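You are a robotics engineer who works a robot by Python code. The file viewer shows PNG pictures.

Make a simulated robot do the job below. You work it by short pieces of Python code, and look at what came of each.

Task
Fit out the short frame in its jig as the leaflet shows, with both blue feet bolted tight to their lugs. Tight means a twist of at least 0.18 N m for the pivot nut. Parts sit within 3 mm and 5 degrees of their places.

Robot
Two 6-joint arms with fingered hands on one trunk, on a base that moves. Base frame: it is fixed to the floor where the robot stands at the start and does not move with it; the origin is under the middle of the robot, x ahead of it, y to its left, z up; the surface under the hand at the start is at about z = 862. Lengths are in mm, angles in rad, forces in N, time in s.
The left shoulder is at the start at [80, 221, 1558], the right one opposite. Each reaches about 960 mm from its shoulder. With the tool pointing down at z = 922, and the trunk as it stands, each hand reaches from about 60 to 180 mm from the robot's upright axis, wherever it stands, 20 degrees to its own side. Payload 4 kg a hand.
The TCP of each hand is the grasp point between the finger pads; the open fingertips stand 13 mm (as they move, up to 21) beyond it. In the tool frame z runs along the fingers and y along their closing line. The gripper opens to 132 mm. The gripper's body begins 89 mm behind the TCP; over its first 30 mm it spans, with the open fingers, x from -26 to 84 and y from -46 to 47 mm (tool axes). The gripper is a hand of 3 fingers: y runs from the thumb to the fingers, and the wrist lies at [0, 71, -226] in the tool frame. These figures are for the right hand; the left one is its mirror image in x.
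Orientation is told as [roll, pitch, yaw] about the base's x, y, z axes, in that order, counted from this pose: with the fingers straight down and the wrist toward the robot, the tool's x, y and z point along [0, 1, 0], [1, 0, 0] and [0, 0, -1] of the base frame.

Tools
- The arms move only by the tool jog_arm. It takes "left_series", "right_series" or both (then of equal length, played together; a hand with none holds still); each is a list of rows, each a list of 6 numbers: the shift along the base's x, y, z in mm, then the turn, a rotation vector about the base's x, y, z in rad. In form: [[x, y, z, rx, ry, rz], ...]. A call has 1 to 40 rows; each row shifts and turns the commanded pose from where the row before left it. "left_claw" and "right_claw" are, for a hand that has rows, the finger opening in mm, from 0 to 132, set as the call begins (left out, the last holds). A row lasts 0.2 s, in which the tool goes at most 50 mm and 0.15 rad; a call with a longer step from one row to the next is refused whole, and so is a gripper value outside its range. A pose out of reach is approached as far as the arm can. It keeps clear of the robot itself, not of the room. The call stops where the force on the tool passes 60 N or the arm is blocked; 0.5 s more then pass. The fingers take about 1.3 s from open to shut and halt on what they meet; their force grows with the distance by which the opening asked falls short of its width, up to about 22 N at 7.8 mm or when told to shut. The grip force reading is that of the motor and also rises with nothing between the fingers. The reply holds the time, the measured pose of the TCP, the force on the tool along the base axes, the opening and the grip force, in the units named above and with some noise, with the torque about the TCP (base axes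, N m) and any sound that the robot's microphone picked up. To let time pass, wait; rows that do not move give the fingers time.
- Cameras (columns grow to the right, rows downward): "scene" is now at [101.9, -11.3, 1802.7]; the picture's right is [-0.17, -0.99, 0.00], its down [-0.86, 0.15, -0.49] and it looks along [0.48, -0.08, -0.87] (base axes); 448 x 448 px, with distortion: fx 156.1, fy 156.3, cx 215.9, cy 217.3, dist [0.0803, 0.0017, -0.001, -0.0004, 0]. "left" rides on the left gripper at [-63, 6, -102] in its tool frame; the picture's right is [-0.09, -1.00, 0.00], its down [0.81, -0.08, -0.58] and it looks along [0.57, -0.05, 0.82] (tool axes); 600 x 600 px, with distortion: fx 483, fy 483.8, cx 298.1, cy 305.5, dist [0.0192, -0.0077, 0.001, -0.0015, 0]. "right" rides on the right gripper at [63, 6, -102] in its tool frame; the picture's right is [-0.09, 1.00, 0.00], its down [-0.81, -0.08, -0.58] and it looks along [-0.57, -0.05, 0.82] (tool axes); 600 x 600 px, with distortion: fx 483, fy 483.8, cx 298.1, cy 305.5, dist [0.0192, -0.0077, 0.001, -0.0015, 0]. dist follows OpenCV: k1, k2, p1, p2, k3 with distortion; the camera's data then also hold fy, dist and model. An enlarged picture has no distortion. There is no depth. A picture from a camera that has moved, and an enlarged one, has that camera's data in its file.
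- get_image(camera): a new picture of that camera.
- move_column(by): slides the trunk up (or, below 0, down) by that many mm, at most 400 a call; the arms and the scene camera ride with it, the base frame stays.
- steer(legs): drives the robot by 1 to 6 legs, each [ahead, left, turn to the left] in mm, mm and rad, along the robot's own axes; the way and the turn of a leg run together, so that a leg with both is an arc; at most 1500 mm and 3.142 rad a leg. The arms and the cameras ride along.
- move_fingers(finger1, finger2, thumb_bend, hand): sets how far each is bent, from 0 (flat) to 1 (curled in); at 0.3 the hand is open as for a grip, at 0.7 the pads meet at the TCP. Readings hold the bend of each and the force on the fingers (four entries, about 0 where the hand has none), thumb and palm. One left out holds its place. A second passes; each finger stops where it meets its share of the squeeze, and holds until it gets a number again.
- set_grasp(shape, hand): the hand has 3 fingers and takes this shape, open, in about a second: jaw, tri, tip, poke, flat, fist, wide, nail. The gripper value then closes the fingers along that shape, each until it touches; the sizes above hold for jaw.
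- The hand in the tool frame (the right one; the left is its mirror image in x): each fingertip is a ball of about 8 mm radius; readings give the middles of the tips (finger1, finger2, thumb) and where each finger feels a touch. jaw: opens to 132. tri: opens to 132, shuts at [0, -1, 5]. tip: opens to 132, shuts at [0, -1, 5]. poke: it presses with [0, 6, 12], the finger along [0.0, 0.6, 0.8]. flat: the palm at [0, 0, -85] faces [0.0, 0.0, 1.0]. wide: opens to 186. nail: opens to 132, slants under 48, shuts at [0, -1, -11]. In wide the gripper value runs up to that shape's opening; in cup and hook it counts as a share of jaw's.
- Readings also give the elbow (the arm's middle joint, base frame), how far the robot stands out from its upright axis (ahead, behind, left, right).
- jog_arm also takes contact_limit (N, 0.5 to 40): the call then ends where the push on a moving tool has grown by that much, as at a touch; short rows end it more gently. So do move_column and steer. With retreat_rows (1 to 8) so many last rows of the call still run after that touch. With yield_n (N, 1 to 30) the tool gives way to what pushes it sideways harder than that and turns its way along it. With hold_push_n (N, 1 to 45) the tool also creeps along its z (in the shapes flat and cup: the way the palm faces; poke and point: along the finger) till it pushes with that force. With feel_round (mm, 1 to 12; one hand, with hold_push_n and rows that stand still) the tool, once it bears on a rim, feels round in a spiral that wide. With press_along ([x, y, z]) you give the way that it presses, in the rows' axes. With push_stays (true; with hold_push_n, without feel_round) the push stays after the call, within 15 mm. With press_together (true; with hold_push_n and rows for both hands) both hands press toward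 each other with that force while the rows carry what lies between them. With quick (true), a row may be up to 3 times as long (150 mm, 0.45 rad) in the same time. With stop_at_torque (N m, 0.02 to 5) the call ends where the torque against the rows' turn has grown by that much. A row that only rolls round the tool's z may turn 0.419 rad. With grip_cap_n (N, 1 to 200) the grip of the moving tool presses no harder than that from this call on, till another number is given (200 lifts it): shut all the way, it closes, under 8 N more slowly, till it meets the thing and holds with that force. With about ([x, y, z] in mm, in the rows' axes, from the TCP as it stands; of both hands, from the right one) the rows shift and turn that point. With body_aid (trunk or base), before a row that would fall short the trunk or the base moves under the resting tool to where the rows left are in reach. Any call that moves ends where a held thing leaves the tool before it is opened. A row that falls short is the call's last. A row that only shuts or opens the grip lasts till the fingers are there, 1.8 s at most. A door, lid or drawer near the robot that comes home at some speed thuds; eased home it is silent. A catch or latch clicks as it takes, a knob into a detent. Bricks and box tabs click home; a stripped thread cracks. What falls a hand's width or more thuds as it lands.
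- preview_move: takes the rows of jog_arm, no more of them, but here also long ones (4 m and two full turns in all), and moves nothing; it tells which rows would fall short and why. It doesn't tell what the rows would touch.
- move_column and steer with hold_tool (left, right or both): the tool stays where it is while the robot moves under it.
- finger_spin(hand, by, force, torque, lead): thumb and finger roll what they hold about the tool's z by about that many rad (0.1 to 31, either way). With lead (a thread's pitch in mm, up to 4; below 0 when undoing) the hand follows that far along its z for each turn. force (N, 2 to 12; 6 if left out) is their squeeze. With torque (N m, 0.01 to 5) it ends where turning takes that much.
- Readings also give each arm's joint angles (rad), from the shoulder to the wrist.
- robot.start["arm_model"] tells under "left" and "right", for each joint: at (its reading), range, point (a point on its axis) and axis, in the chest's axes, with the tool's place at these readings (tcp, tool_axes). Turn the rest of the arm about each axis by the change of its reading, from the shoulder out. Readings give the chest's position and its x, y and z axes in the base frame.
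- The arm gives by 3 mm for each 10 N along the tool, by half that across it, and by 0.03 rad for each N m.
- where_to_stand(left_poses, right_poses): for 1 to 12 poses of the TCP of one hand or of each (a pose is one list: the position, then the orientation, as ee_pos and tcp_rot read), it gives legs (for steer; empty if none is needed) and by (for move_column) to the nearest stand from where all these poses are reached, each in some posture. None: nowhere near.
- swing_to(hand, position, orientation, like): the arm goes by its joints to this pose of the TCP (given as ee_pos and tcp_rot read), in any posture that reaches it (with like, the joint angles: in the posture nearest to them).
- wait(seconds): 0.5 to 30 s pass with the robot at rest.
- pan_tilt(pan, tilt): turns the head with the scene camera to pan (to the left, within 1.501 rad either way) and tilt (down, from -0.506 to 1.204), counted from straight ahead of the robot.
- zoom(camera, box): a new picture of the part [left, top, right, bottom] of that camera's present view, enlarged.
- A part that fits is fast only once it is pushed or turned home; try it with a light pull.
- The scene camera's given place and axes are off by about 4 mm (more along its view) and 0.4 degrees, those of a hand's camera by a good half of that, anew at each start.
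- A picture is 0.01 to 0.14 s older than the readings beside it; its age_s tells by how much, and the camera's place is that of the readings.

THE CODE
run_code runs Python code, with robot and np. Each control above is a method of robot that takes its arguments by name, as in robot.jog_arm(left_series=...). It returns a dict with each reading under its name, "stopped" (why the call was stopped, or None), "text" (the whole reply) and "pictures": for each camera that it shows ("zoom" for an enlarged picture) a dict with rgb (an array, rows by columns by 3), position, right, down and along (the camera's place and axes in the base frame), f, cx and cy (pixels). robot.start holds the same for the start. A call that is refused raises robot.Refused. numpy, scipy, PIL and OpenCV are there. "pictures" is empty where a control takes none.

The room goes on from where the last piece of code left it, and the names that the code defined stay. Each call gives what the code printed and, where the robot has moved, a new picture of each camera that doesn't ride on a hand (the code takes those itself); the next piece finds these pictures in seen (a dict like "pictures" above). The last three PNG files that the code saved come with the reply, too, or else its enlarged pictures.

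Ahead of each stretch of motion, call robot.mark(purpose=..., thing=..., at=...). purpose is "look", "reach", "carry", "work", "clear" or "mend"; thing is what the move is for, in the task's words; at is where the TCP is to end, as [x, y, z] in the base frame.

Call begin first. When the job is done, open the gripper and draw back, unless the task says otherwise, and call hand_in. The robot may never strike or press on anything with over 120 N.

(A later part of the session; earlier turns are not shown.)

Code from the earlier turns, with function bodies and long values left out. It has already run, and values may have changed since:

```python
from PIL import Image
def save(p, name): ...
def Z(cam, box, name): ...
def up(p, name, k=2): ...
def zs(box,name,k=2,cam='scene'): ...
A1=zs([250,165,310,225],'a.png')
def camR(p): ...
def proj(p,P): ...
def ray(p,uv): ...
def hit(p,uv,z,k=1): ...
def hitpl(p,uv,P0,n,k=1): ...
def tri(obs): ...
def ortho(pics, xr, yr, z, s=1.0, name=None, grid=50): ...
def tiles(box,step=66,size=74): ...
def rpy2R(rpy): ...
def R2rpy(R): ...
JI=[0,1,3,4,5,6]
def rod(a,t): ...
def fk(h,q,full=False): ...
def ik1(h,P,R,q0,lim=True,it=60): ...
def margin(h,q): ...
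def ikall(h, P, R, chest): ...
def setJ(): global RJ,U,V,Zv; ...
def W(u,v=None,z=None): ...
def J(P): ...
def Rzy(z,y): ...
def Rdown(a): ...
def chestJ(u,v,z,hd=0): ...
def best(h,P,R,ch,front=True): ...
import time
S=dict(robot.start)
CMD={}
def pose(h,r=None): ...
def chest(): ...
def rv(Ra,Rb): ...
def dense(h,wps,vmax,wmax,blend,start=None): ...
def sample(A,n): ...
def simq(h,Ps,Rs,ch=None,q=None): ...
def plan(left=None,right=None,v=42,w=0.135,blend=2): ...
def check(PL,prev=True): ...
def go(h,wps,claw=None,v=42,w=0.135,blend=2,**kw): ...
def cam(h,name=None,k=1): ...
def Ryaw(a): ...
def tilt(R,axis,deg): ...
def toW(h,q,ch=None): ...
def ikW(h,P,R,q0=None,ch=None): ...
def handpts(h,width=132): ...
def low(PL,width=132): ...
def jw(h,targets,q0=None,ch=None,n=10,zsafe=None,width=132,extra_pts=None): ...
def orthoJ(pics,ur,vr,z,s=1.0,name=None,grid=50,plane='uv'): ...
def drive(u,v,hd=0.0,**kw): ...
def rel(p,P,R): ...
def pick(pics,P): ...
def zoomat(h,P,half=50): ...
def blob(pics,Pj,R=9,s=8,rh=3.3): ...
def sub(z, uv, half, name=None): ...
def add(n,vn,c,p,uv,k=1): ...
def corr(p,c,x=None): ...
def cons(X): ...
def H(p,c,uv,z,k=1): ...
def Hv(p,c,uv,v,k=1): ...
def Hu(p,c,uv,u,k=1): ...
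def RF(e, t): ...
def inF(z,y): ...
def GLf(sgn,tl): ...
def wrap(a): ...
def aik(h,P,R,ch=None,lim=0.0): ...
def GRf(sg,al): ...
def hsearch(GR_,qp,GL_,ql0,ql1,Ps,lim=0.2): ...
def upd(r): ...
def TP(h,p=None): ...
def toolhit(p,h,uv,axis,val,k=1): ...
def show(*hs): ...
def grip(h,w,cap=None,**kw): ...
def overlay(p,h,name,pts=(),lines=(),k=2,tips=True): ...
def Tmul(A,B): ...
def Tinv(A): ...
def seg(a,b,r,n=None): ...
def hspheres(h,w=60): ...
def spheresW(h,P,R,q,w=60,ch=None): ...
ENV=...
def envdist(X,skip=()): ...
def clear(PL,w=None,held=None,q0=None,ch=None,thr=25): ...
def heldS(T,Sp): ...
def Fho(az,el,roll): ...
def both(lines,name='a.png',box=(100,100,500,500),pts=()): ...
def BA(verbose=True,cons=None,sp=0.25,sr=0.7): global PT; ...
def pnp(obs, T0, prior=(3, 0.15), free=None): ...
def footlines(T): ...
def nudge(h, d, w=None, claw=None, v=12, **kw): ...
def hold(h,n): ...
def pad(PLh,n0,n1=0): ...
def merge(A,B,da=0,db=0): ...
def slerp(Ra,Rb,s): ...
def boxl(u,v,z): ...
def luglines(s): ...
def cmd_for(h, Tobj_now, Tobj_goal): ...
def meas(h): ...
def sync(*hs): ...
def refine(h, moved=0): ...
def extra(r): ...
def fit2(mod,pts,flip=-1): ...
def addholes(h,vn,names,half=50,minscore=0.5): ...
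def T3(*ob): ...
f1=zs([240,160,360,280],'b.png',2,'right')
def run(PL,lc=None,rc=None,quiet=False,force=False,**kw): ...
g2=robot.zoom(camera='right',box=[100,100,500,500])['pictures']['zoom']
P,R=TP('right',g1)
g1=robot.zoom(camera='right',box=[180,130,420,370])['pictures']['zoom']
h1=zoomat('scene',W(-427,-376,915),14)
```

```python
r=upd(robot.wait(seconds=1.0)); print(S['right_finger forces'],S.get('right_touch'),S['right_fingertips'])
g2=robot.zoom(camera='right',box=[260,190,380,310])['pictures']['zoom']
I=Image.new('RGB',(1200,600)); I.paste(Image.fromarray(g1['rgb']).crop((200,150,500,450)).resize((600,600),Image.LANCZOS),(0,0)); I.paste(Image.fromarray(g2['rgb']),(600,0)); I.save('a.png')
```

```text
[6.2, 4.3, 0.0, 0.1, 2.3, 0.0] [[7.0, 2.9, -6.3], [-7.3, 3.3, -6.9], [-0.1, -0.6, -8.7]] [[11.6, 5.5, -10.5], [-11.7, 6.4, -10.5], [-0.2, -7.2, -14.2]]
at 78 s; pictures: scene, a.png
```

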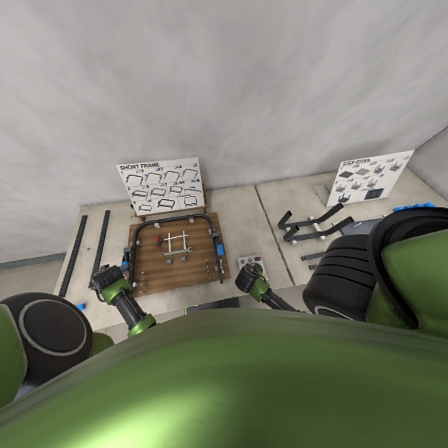

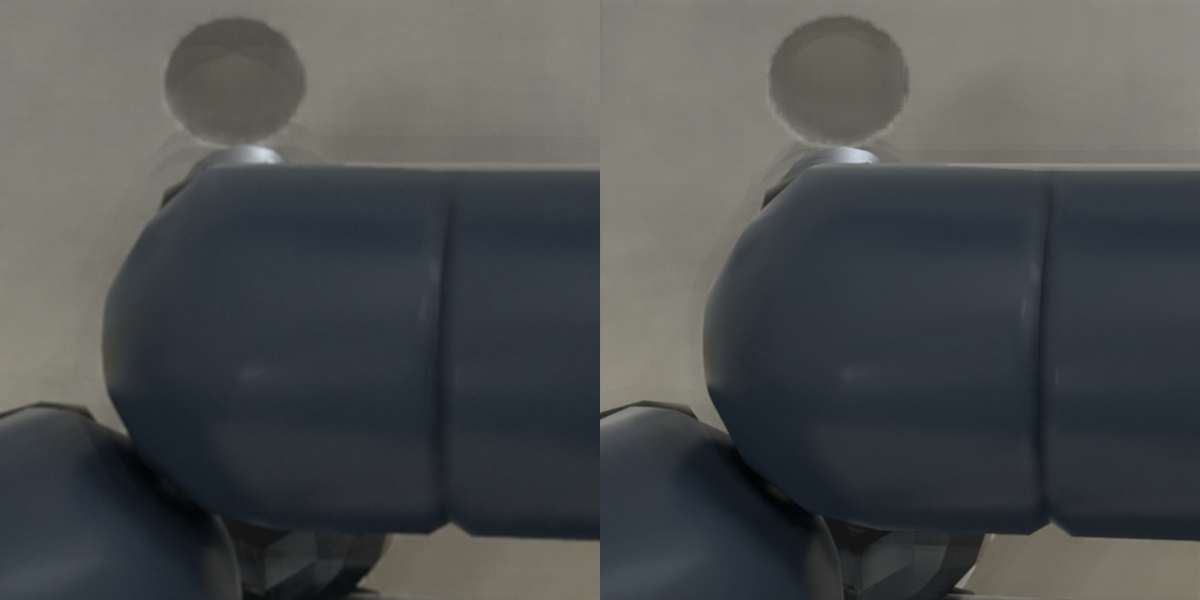

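```python
ENV['footR']=[(-295,-200),(-267.5,-240.5),(908,951)]; ENV['footL']=[(-295,-200),(240.5,267.5),(908,951)]
Ri=Rzy([0,1,0],[0,0,1]); HR=np.array([-210.9,-266.6,935.9])
BT=np.array([0,3.5,26.])
Ppre=W(HR+[0,-9,0])-Ri@BT
BOLTS=np.array(seg([0,3.5,-5],[0,3.5,24],4.5))
PL=plan(right=jw('right',[(Ppre-V*25+[0,0,8],Ri,[.33,.06,1.07,.81,-1.53,-2.11])],width=10,extra_pts=BOLTS[:,:3],zsafe=915,n=14)+[(Ppre,Ri)],w=0.12)
check(PL); clear(PL,{'right':6},{'right':BOLTS}); print([J(p).round().astype(int).tolist() for p in PL['right'][1][::2]])
```

```text
right 18 rows; end q [ 0.4   0.1   1.    0.78 -1.55 -2.17] min margin 0.41@14 max err 0.000 dq 0.12
every row is in reach
right fingertips at the last pose, as now bent (base frame): [[717.0, -468.0, 938.0], [741.0, -464.0, 940.0], [730.0, -469.0, 926.0]]
right near: {'legR': (-4, 7), 'boxR': (-1, 11), 'lugR': (-8, 10), 'tray': (-1, 0), 'footR': (-8, 6)}
arm-arm min 253 at row 1 of 18
[[-424, -379, 915], [-400, -348, 919], [-343, -293, 927], [-281, -259, 936], [-235, -253, 940], [-209, -266, 940], [-204, -284, 936], [-214, -300, 931], [-211, -317, 937], [-211, -302, 932]]
at 78 s; pictures: scene
```

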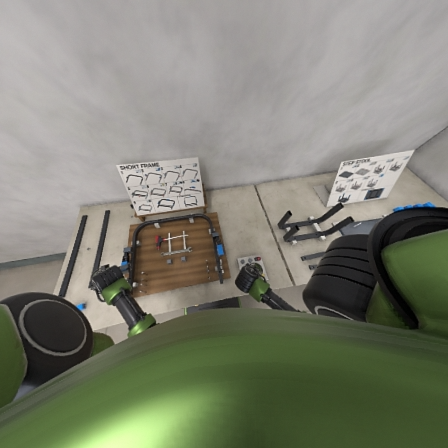

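```python
Rc=CMD['right'][1]
PL=plan(right=[(W(-410,-378,940),slerp(Rc,Ri,0.1)),(W(-250,-345,945),slerp(Rc,Ri,0.85)),(Ppre-V*15,Ri),(Ppre,Ri)],w=0.12,v=30)
check(PL); clear(PL,{'right':6},{'right':BOLTS})
```

```text
right 17 rows; end q [ 0.4   0.1   1.    0.78 -1.55 -2.17] min margin 0.35@12 max err 0.000 dq 0.22
every row is in reach
right fingertips at the last pose, as now bent (base frame): [[717.0, -468.0, 938.0], [741.0, -464.0, 940.0], [729.0, -469.0, 926.0]]
right near: {'boxR': (24, 17), 'lugR': (11, 17), 'tray': (-1, 0), 'footR': (5, 17)}
arm-arm min 213 at row 7 of 17
at 78 s; pictures: scene
```

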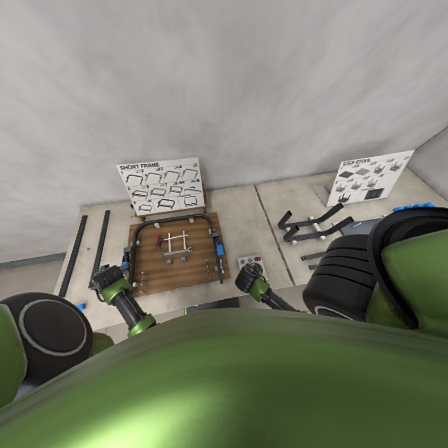

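```python
r=run(PL); print(S.get('right_touch'),S['right_fingertips'])
g2=robot.zoom(camera='right',box=[240,150,400,310])['pictures']['zoom']; up(g2,'a.png',2)
h1=zoomat('scene',W(-211,-280,936),10); up(h1,'b.png',2)
```

```text
right J [-339.12 -362.    942.08] err [-0.32 -0.1   0.29] rot err [-0.06 -0.    0.01] F [-0.35 -0.24  0.8 ] T [0.02 0.02 0.02] w 0.0 g 8.9 [0.0, 0.0, 0.0, 0.1, 0.0, 0.0] q [ 0.32 -0.44  2.    0.06 -1.46 -2.2 ]
 t 80.0 stopped: stopped in row 9 (right hand): the held thing left the tool; the commanded pose is now the measured one
   > stopped in row 9 (right hand): the held thing left the tool; the commanded pose is now the measured one
[[7.0, 2.9, -6.3], [-7.3, 3.3, -6.9], [-0.1, -0.6, -8.7]] [[11.9, 2.8, -12.1], [-12.1, 3.8, -12.3], [0.2, -4.3, -14.1]]
at 80 s; pictures: scene, a.png, b.png
```

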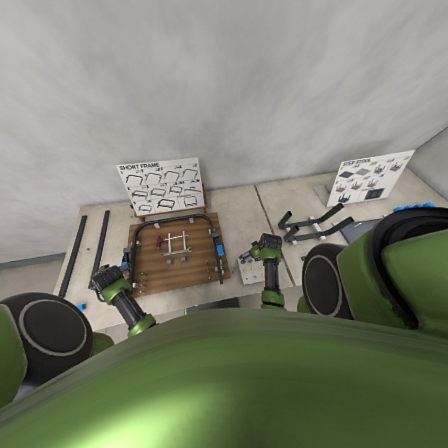

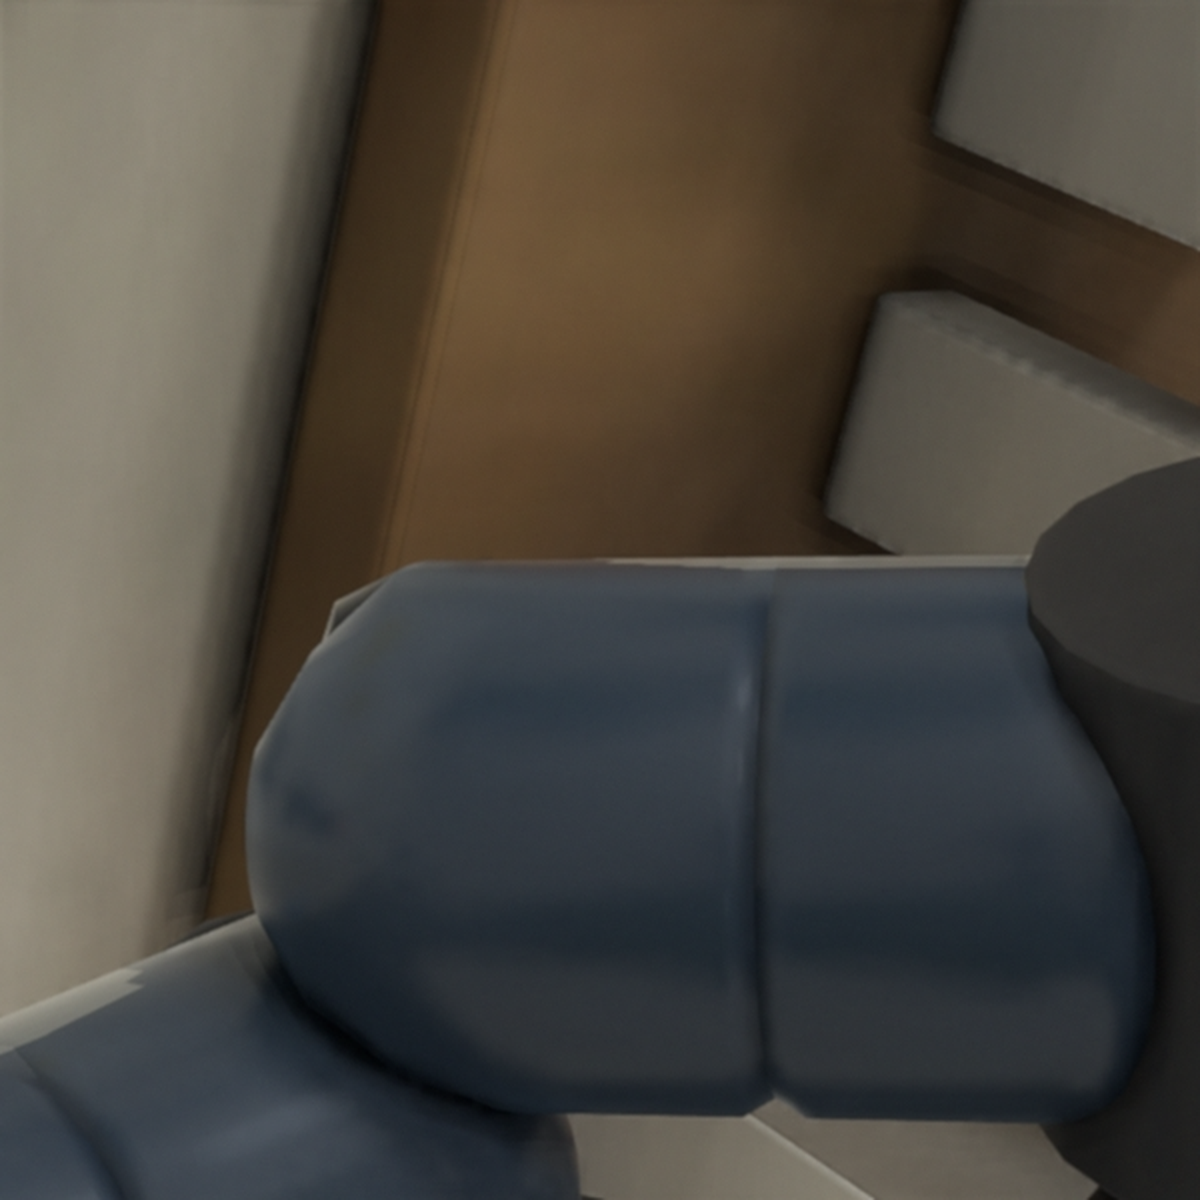

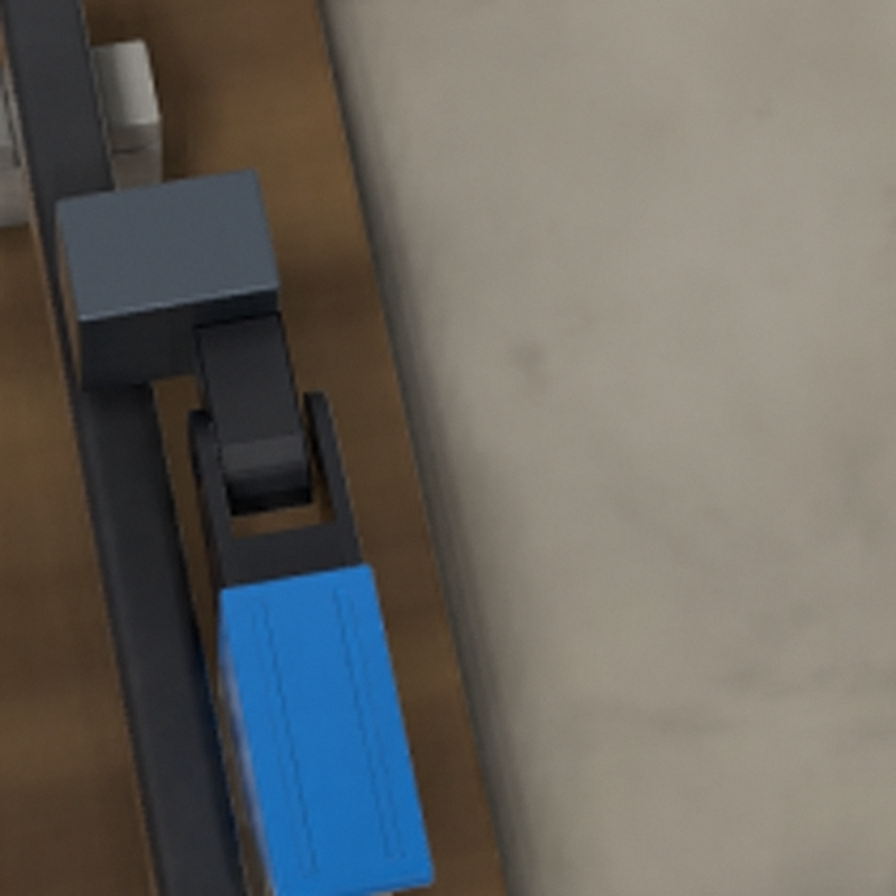

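```python
h1=zs([205,235,275,305],'a.png')
cam('right','b.png')
print(r['text'][-600:])
```

```text
3.8, -12.3], [0.2, -4.3, -14.1]]
right_joint angles: [0.319, -0.436, 0.0, 1.995, 0.056, -1.461, -2.199]
right_elbow: [293.4, -574.8, 1202.4]
right joints allow a turn about the tool's z of: [0.873, -0.175]
trunk travel left (down, up): [-811.0, 29.0]
robot x, y, heading: [295.9, -391.5, 0.171]
stands out: [369.0, 290.0, 488.0, 339.0]
chest position: [299.1, -389.8, 1557.8]
chest axes: [[0.9857, 0.1686, -0.0001], [-0.1686, 0.9857, -0.0001], [0.0, 0.0002, 1.0]]
head pan, tilt: [-0.171, 1.061]
stopped in row 9 (right hand): the held thing left the tool; the commanded pose is now the measured one
at 80 s; pictures: a.png, b.png
```

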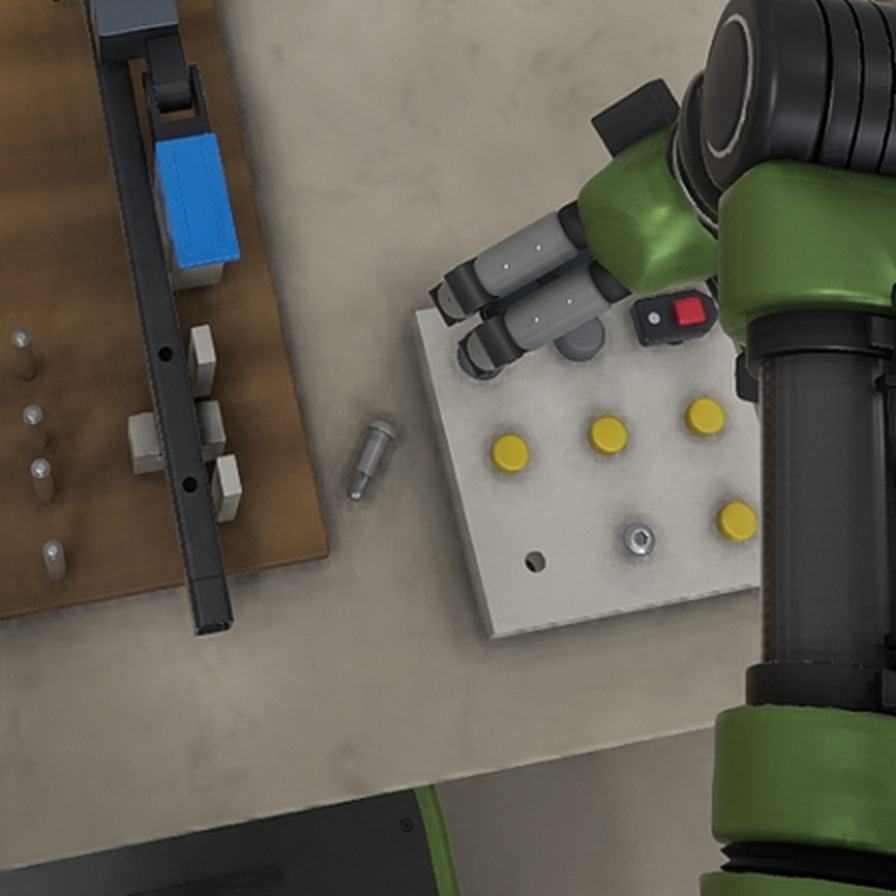

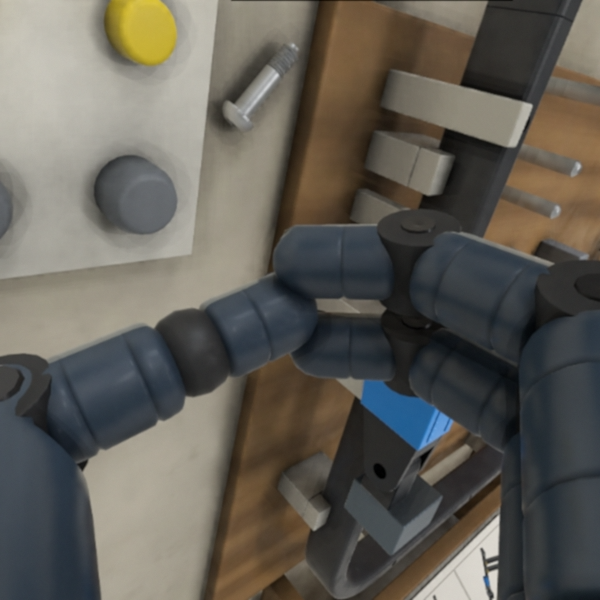

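```python
k1=zs([205,30,315,140],'a.png',2,'right')
k2=zs([224,260,244,280],'b.png',2)
```

```text
at 80 s; pictures: a.png, b.png
```

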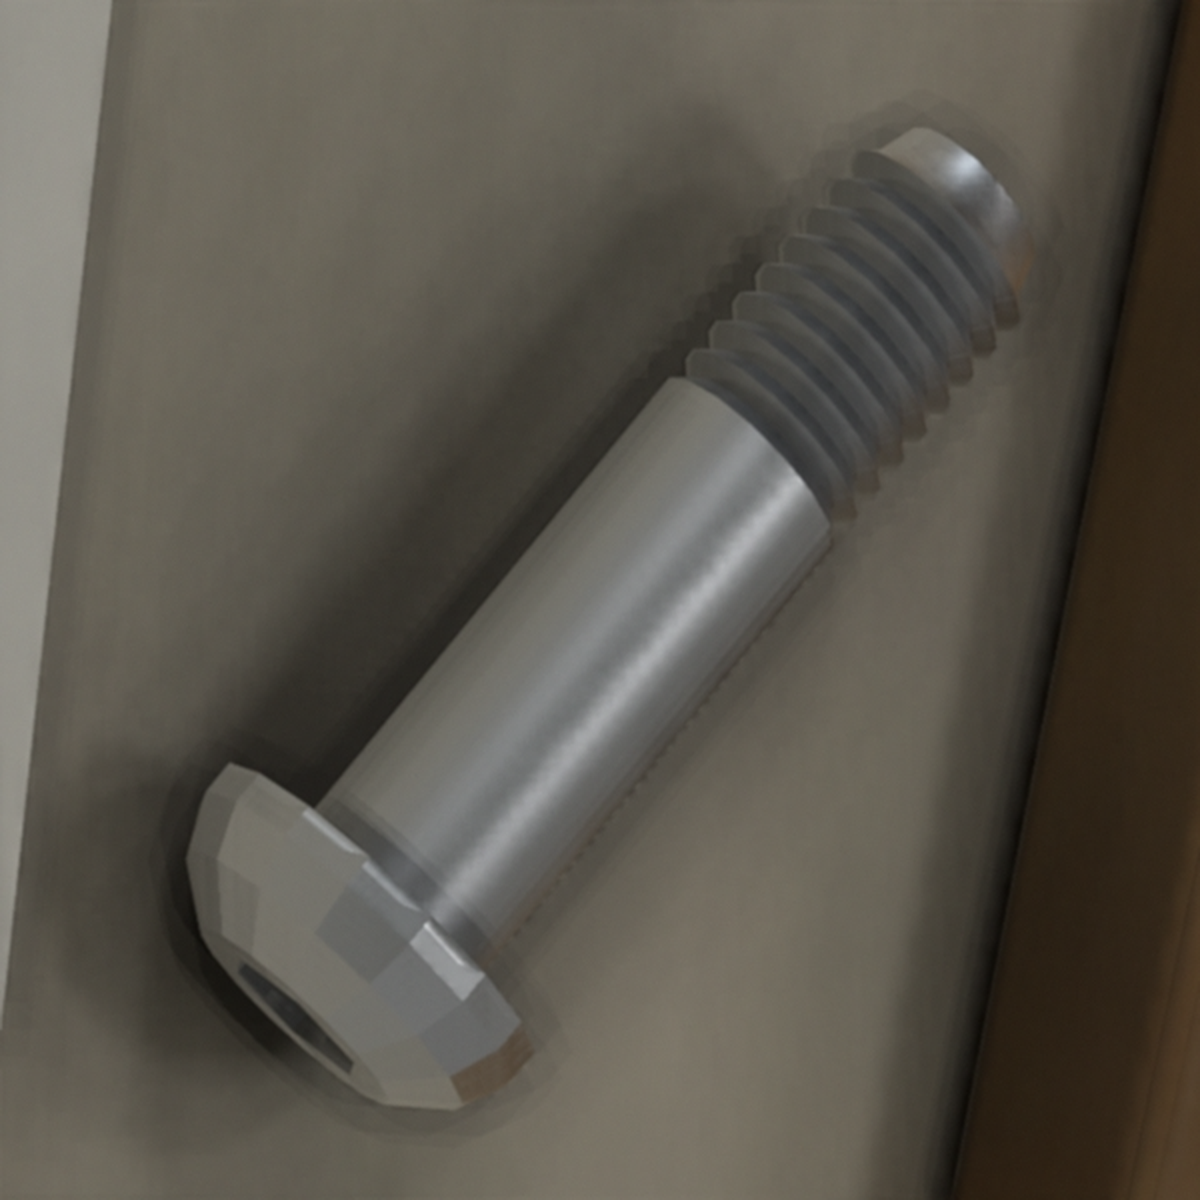

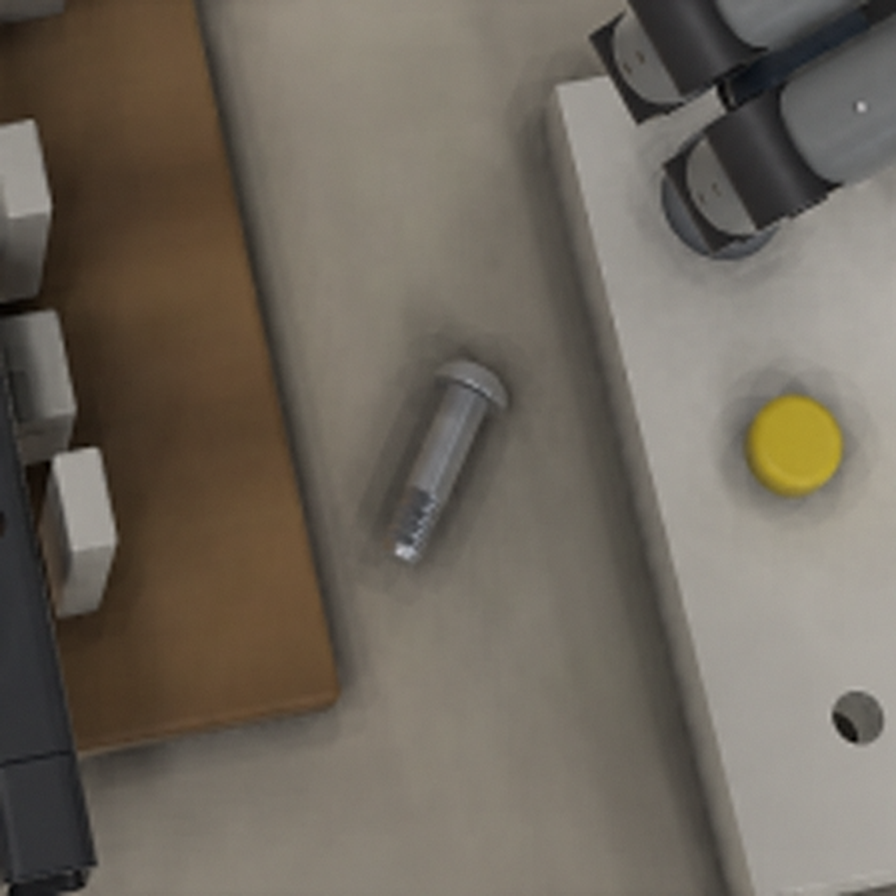

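```python
print(T3((k1,'right',(385,905),2),(k2,'scene',(471,389),2)),T3((k1,'right',(975,185),2),(k2,'scene',(402,558),2)))
for zt in(849,850,851):
    a=H(k1,'right',(385,906),zt+7,2); b=H(k1,'right',(977,184),zt+3.6,2); c=H(k1,'right',(748,452),zt+4.8,2)
    print(zt,a,b,np.linalg.norm(b-a),np.linalg.norm(c-a),'head dia',np.linalg.norm(H(k1,'right',(232,765),zt+7,2)-H(k1,'right',(540,1045),zt+7,2)),'shank',np.linalg.norm(H(k1,'right',(667,380),zt+5,2)-H(k1,'right',(833,532),zt+5,2)))
print('board edge',H(k2,'scene',(335,695),862.4,2),'tray edge',H(k2,'scene',(556,85),874,2),H(k2,'scene',(750,880),874,2))
print('board bottom edge',[H(k1,'right',(1060,620),z,2) for z in(849,851)],'tray top edge',H(k1,'right',(60,480),874,2))
print('stop',H(k2,'scene',(55,457),935,2),H(k2,'scene',(117,541),935,2))
```

```text
(array([-360.59, -325.03,  858.29]), [0.14, 0.14]) (array([-386.55, -305.88,  859.56]), [0.58, 0.58])
849 [-360.   -323.34  856.  ] [-385.87 -299.72  852.6 ] 35.19727468950835 21.645099028719343 head dia 16.923330860858222 shank 9.43570847227591
850 [-360.18 -324.07  857.  ] [-385.89 -300.57  853.6 ] 34.99176243837097 21.51806105807071 head dia 16.81785191832969 shank 9.377622107185458
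851 [-360.36 -324.79  858.  ] [-385.91 -301.43  854.6 ] 34.78626711238683 21.39103479592072 head dia 16.712372975801113 shank 9.31953574209488
board edge [-407.77 -288.81  862.4 ] tray edge [-313.72 -350.47  874.  ] [-450.56 -350.25  874.  ]
board bottom edge [array([-371.65, -288.43,  849.  ]), array([-371.86, -290.24,  851.  ])] tray top edge [-373.97 -349.69  874.  ]
stop [-372.57 -242.89  935.  ] [-387.34 -250.28  935.  ]
at 80 s; pictures: none, as the robot has not moved
```

```python
for a in(17,50,90,130,150,165,180,190,197,205,215,230,267):
    print(a,[(q[JI].round(1).tolist(),round(float(margin('right',q)),2)) for q in aik('right',W(-364,-320,863),Rdown(a))],'| L',[(q[JI].round(1).tolist(),round(float(margin('left',q)),2)) for q in aik('left',W(-364,-320,863),Rdown(a)) if q[5]<0])
for a in(145,215):
    print('ins',a,[(q[JI].round(1).tolist(),round(float(margin('right',q)),2)) for q in aik('right',W(-211,-290,941),Rdown(a))])
```

```text
17 [] | L [([-1.0, 0.2, 1.2, 0.7, -1.6, 1.2], 0.4)]
50 [] | L [([-1.0, 0.1, 1.3, 0.7, -1.3, 1.7], 0.74)]
90 [([-0.6, -0.4, 1.7, 2.6, 1.8, 2.2], 0.22), ([-0.6, -0.4, 1.7, -0.6, -1.8, -0.9], 0.22)] | L [([-1.0, -0.0, 1.4, 0.5, -0.8, 2.4], 0.61)]
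130 [([-0.7, -0.5, 1.8, 2.4, 1.4, 1.7], 0.43), ([-0.7, -0.5, 1.8, -0.7, -1.4, -1.4], 0.62)] | L [([-1.2, -0.0, 1.5, -0.3, -0.8, -2.7], 0.3)]
150 [([-0.7, -0.5, 1.8, 2.4, 1.1, 1.5], 0.45), ([-0.7, -0.5, 1.8, -0.7, -1.1, -1.7], 0.6)] | L [([-1.2, -0.0, 1.4, -0.6, -0.9, -2.2], 0.64)]
165 [([-0.6, -0.6, 1.9, 2.5, 0.9, 1.2], 0.4), ([-0.6, -0.6, 1.9, -0.7, -0.9, -1.9], 0.57)] | L [([-1.3, 0.0, 1.4, -0.7, -1.1, -1.9], 0.61)]
180 [([-0.5, -0.6, 1.9, 2.6, 0.7, 0.8], 0.23), ([-0.5, -0.6, 1.9, -0.5, -0.7, -2.3], 0.54)] | L [([-1.3, 0.1, 1.3, -0.7, -1.2, -1.7], 0.59)]
190 [([-0.4, -0.6, 1.9, 2.9, 0.6, 0.4], 0.0), ([-0.4, -0.6, 1.9, -0.3, -0.6, -2.7], 0.28)] | L [([-1.3, 0.1, 1.3, -0.7, -1.4, -1.5], 0.58)]
197 [] | L [([-1.3, 0.1, 1.2, -0.7, -1.4, -1.4], 0.57)]
205 [([-0.3, -0.6, 1.9, 0.2, -0.6, 2.8], 0.16)] | L [([-1.3, 0.2, 1.2, -0.7, -1.5, -1.3], 0.49)]
215 [([-0.2, -0.6, 1.9, -2.7, 0.7, -0.7], 0.18), ([-0.2, -0.6, 1.9, 0.5, -0.7, 2.4], 0.53)] | L [([-1.3, 0.2, 1.2, -0.7, -1.6, -1.2], 0.4)]
230 [([-0.1, -0.6, 1.9, -2.5, 0.9, -1.1], 0.38), ([-0.1, -0.6, 1.9, 0.7, -0.9, 2.0], 0.56)] | L [([-1.3, 0.2, 1.1, -0.6, -1.7, -1.0], 0.28)]
267 [([0.0, -0.5, 1.8, -2.4, 1.4, -1.7], 0.44), ([0.0, -0.5, 1.8, 0.7, -1.4, 1.4], 0.63)] | L [([-1.2, 0.3, 0.9, -0.3, -1.9, -0.4], 0.08)]
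ins 145 [([-0.4, -0.2, 1.8, 2.5, 1.3, 1.1], 0.34), ([-0.4, -0.2, 1.8, -0.6, -1.3, -2.0], 0.71)]
ins 215 [([-0.2, -0.3, 1.9, -2.8, 1.0, -0.5], 0.04), ([-0.2, -0.3, 1.9, 0.3, -1.0, 2.6], 0.37)]
at 80 s; pictures: none, as the robot has not moved
```

```python
Pb2=np.array([-426.9,-421.2,880.5]); Rb=Rdown(125)
print([(q[JI],round(margin('right',q),2)) for q in aik('right',W(Pb2)+[0,0,5],Rb)])
PL=plan(right=[(W(Pb2+[0,0,42]),Rb)]); check(PL,False); clear(PL,{'right':30})
robot.mark(purpose='reach',thing='second bolt',at=W(Pb2+[0,0,5]).tolist())
r=run(PL,rc=50,grip_cap_n=200)
r=upd(robot.set_grasp(shape='tip',hand='right'))
r=go('right',[(W(Pb2+[0,0,19])-Rb@[0,2,0],Rb)],claw=20,v=3,blend=0); time.sleep(0.3); print(S['right_fingertips'])
g1=robot.zoom(camera='right',box=[180,130,420,370])['pictures']['zoom']; overlay(g1,'right','a.png',k=2);
```

```text
[(array([-0.24, -0.75,  1.99,  2.4 ,  1.08,  1.51]), np.float64(0.4)), (array([-0.24, -0.75,  1.99, -0.75, -1.08, -1.63]), np.float64(0.4))]
right 8 rows; end q [-0.25 -0.79  2.12 -0.72 -1.15 -1.69] min margin 0.36@7 max err 0.000 dq 0.16
right near: {'tray': (21, 8)}
arm-arm min 211 at row 1 of 8
right J [-428.45 -421.33  922.32] err [-1.55 -0.13 -0.18] rot err [-0.42  0.02  0.02] F [-0.87  0.25  0.5 ] T [0.   0.   0.01] w 50.1 g 0.2 [0.0, 0.0, 0.0, 0.0, 0.1, 0.1] q [-0.29 -0.8   2.12 -0.73 -1.17 -1.65]
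 t 82.1 stopped: None
right J [-426.96 -422.52  900.12] err [-1.2   0.32  0.62] rot err [ 0.09  0.09 -0.  ] F [ 0.39 -0.07  0.7 ] T [0.02 0.03 0.03] w 19.5 g 0.0 [0.1, 0.1, 0.0, 0.0, 0.1, 0.0] q [-0.25 -0.78  2.05 -0.73 -1.11 -1.65]
 t 85.2 stopped: None
[[12.4, 17.5, 5.1], [-11.9, 17.4, 5.3], [0.1, -16.7, 4.8]]
at 85 s; pictures: scene, a.png
```

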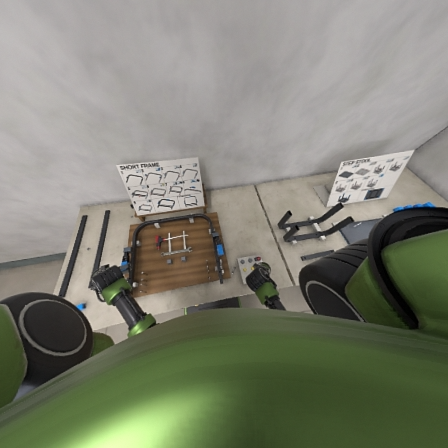

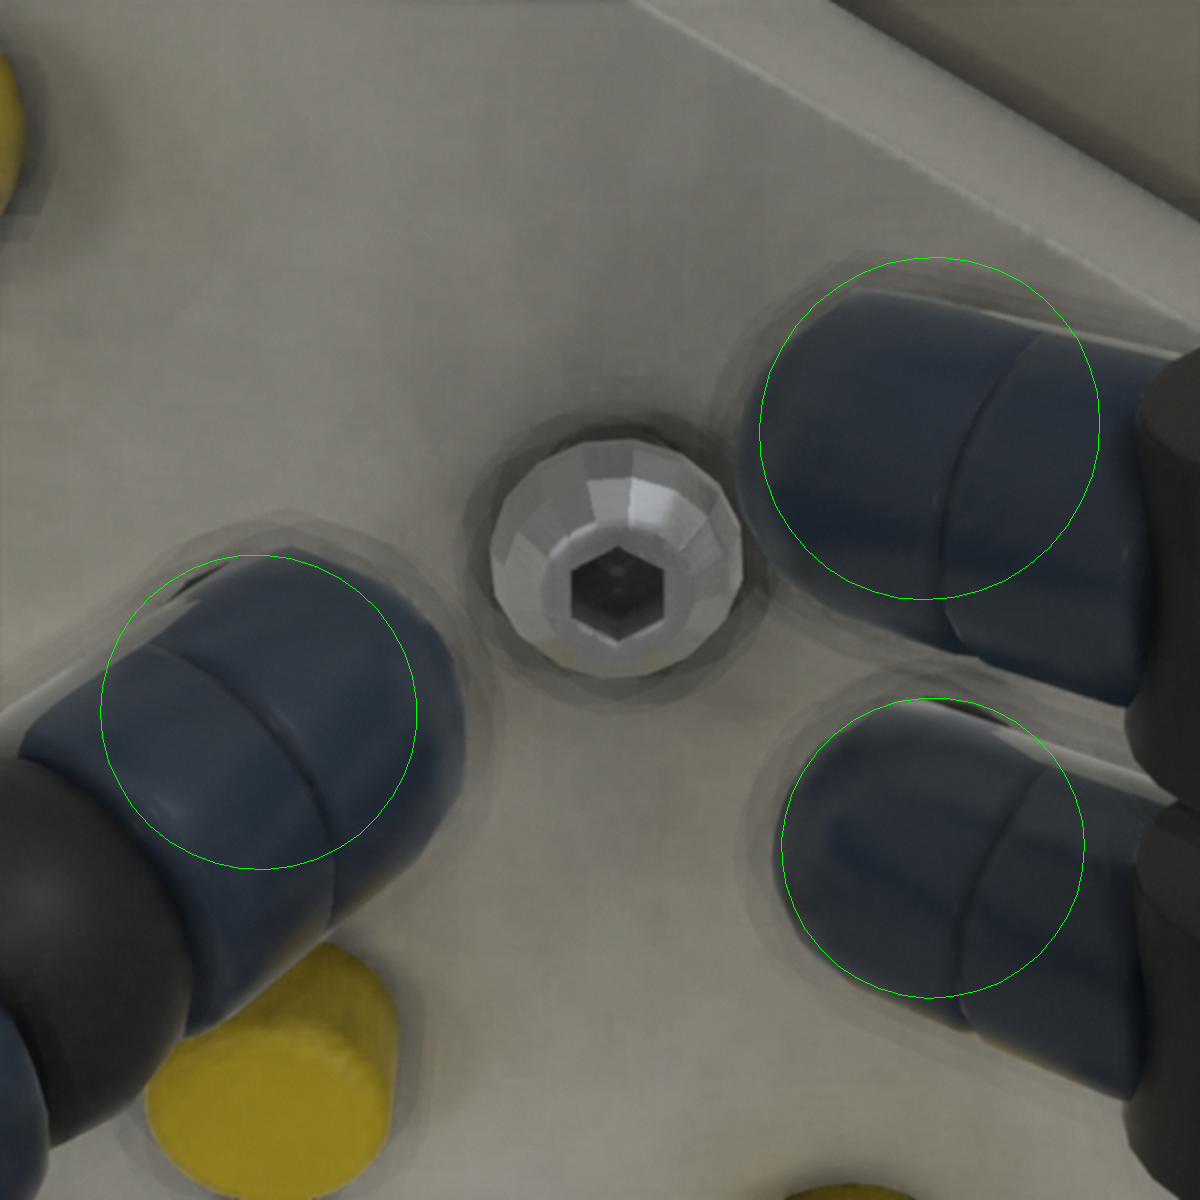

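```python
P,R=TP('right',g1); b=R.T@(W(H(g1,'right',(618,594),885.5,2))-P); print(b)
d=R@np.array([b[0]-0.0,b[1]-3.0,0]); Pc=CMD['right'][0]+d
r=go('right',[(Pc-[0,0,6],Rb),(Pc-[0,0,16],Rb)],v=2.5,blend=0,contact_limit=3); time.sleep(0.3); print(S['right_fingertips'],S.get('right_touch') if 'right_touch' in r else None)
g1=robot.zoom(camera='right',box=[180,150,420,390])['pictures']['zoom']; overlay(g1,'right','a.png',k=1);
```

```text
[-0.12  1.74 14.62]
right J [-424.33 -423.74  889.09] err [ 0.1  -0.07 -0.41] rot err [ 0.02 -0.06  0.02] F [-0.93 -0.65  1.2 ] T [0.02 0.01 0.02] w 21.2 g 0.0 [0.1, 0.1, 0.0, 0.0, 0.8, 0.0] q [-0.23 -0.76  2.01 -0.74 -1.07 -1.65]
 t 87.1 stopped: stopped in row 7 (right hand): the force on the tool changed by as much as was asked; the commanded pose now lies on the row's line, as far along as the tool got
   > stopped in row 7 (right hand): the force on the tool changed by as much as was asked; the commanded pose now lies on the row's line, as far along as the tool got
[[11.9, 18.4, 4.9], [-11.9, 17.4, 5.3], [0.1, -19.4, 4.1]] [None, None, [0.6, -21.6, 12.9]]
at 87 s; pictures: scene, a.png
```

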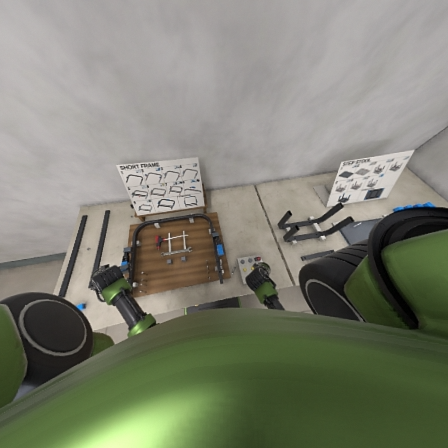

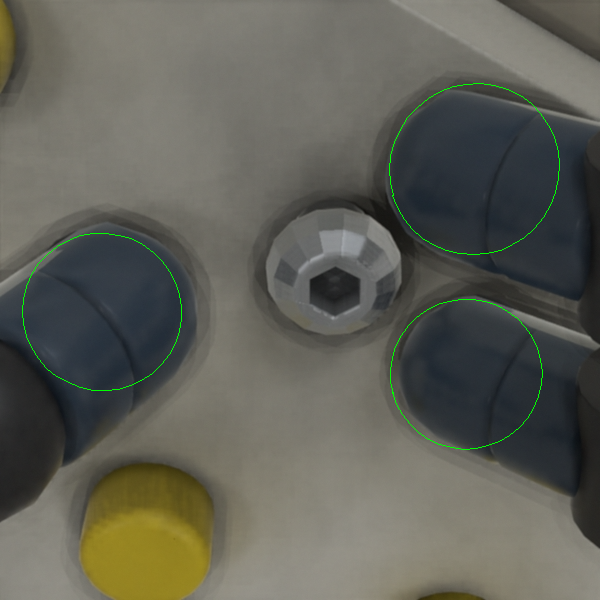

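```python
r=upd(robot.jog_arm(right_series=[[0]*6]*3,hold_push_n=5)); sync('right'); show('right'); extra(r); print(S['right_fingertips'],r.get('right_touch'))
r=grip('right',0,cap=5,hold_push_n=5); sync('right'); print(r.get('right_touch'))
g1=robot.zoom(camera='right',box=[180,150,420,390])['pictures']['zoom']; overlay(g1,'right','a.png',k=1);
```

```text
right J [-423.73 -425.02  888.74] err [ 0.49 -0.78 -0.68] rot err [ 0.03  0.03 -0.04] F [ 0.3  -0.05  2.3 ] T [-0.06  0.01  0.  ] w 20.2 g 0.1 [0.0, 0.1, 0.1, 0.0, 2.6, 0.0] q [-0.24 -0.76  2.   -0.75 -1.08 -1.63]
 t 88.3 stopped: None
   > left_mean force: [0.12, -0.04, 0.01]
   > right_mean force: [-0.12, -0.35, 3.4]
[[11.9, 18.4, 4.9], [-11.9, 17.4, 5.3], [0.1, -19.4, 4.1]] [None, None, [1.1, -20.6, 14.8]]
right J [-423.38 -423.75  888.26] err [ 0.83  0.5  -1.16] rot err [ 0.05  0.16 -0.02] F [-0.74 -0.17  3.2 ] T [ 0.01  0.06 -0.05] w 3.3 g 5.2 [5.1, 2.0, 0.0, 0.0, 4.8, 0.1] q [-0.24 -0.76  2.   -0.74 -1.08 -1.64]
 t 89.6 stopped: None
   tips [[12.4, 10.0, 5.2], [-12.3, 8.7, 4.9], [1.1, -10.1, 2.5]]
[[10.5, 7.6, 9.6], [-6.5, 4.7, 6.6], [-0.4, -3.3, 5.5]]
at 90 s; pictures: scene, a.png
```

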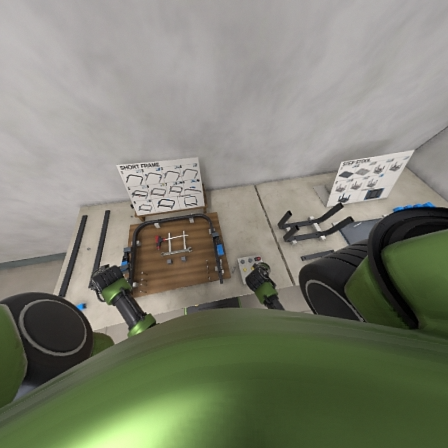

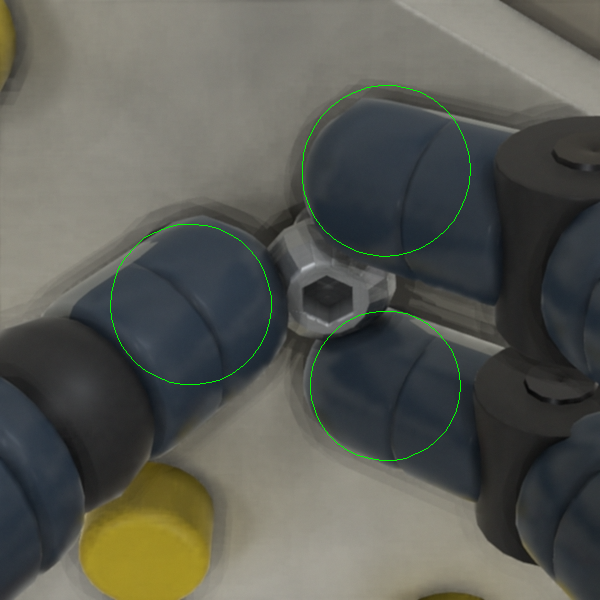

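```python
robot.mark(purpose='carry',thing='second bolt',at=W(-211,-270,933).tolist())
r=go('right',[(CMD['right'][0]+[0,0,12],None)],v=4,blend=0); print(r.get('right_touch'),S['right_fingertips'])
g2=robot.zoom(camera='right',box=[240,210,380,350])['pictures']['zoom']; up(g2,'a.png',1)
```

```text
right J [-423.8  -424.27  899.84] err [ 0.18 -0.76 -1.14] rot err [ 0.03 -0.    0.01] F [-0.38  0.17 -1.  ] T [ 0.01 -0.    0.  ] w 2.4 g 4.9 [2.6, 2.0, 0.0, 0.0, 3.8, 0.0] q [-0.23 -0.78  2.04 -0.73 -1.1  -1.66]
 t 90.8 stopped: None
[[6.7, 5.9, 5.9], [-5.9, 5.0, 6.3], [0.3, -3.2, 5.9]] [[12.4, 10.0, 5.2], [-11.7, 7.2, 4.6], [-0.6, -9.0, 3.3]]
at 91 s; pictures: scene, a.png
```

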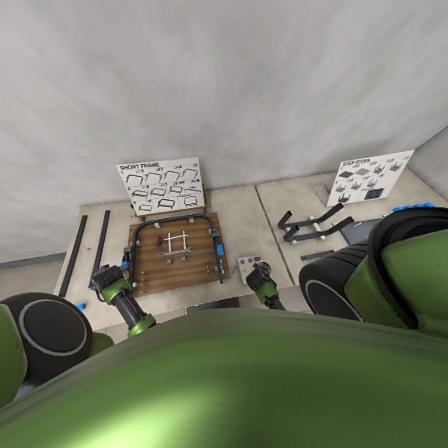

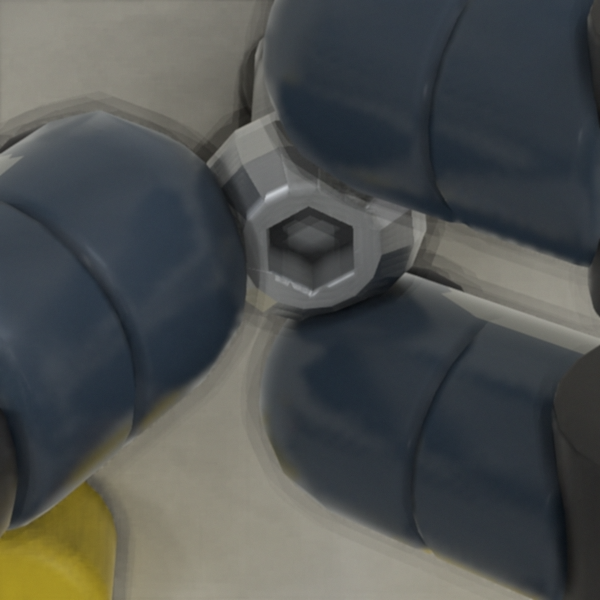

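```python
r=go('right',[(CMD['right'][0]+[0,0,28],None)],v=10,blend=1); print(r.get('right_touch'),S['right_fingertips'])
g3=robot.zoom(camera='right',box=[240,210,380,350])['pictures']['zoom']
g4=robot.zoom(camera='right',box=[240,140,380,280])['pictures']['zoom']
I=Image.new('RGB',(1200,600)); I.paste(Image.fromarray(g3['rgb']),(0,0)); I.paste(Image.fromarray(g4['rgb']),(600,0)); I.save('a.png')
```

```text
right J [-424.68 -424.45  924.73] err [-0.18 -0.41 -0.54] rot err [-0.07 -0.01 -0.03] F [-0.09  0.63 -0.5 ] T [-0.03 -0.   -0.01] w 0.0 g 5.3 [0.0, 0.0, 0.0, 0.0, 0.1, 0.1] q [-0.24 -0.8   2.13 -0.72 -1.14 -1.7 ]
 t 92.2 stopped: stopped in row 4 (right hand): the held thing left the tool; the commanded pose is now the measured one
   > stopped in row 4 (right hand): the held thing left the tool; the commanded pose is now the measured one
None [[11.8, 5.5, 3.8], [-11.8, 5.0, 3.9], [-0.2, -5.5, 2.9]]
at 92 s; pictures: scene, a.png
```

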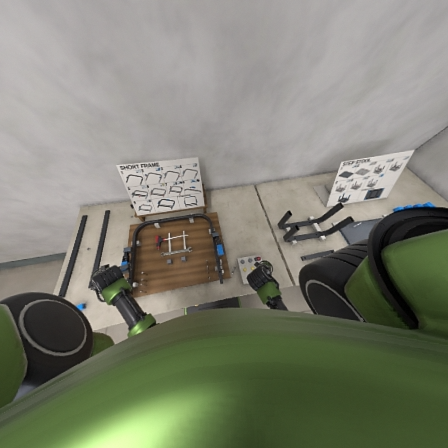

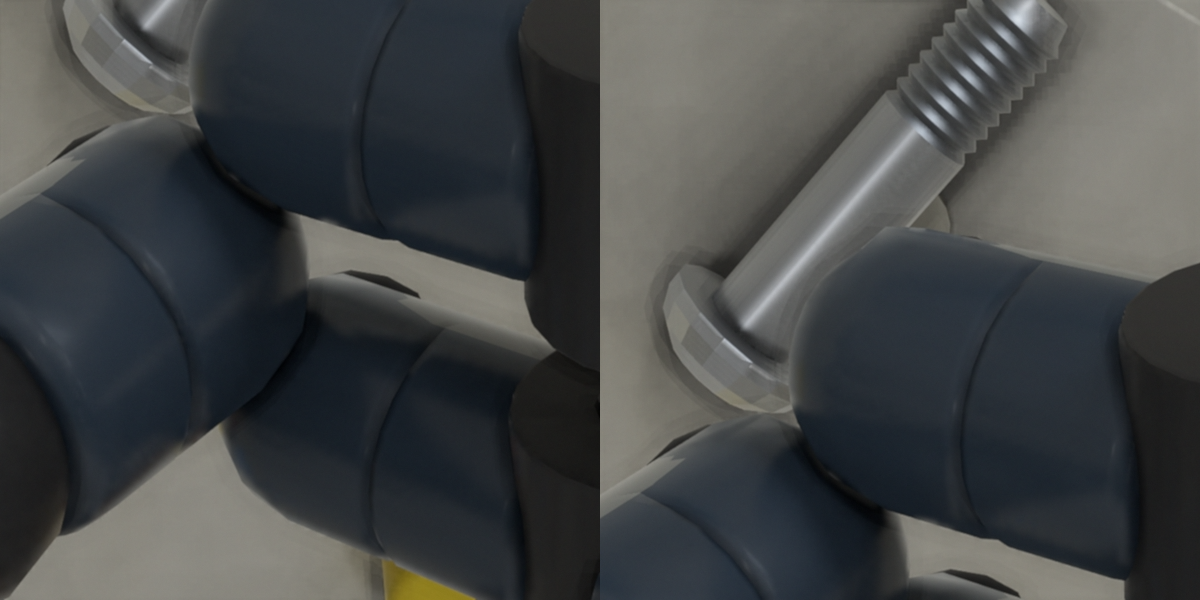

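```python
m1=zs([230,110,390,270],'a.png',2,'right')
cam('right','b.png');
```

```text
at 92 s; pictures: a.png, b.png
```

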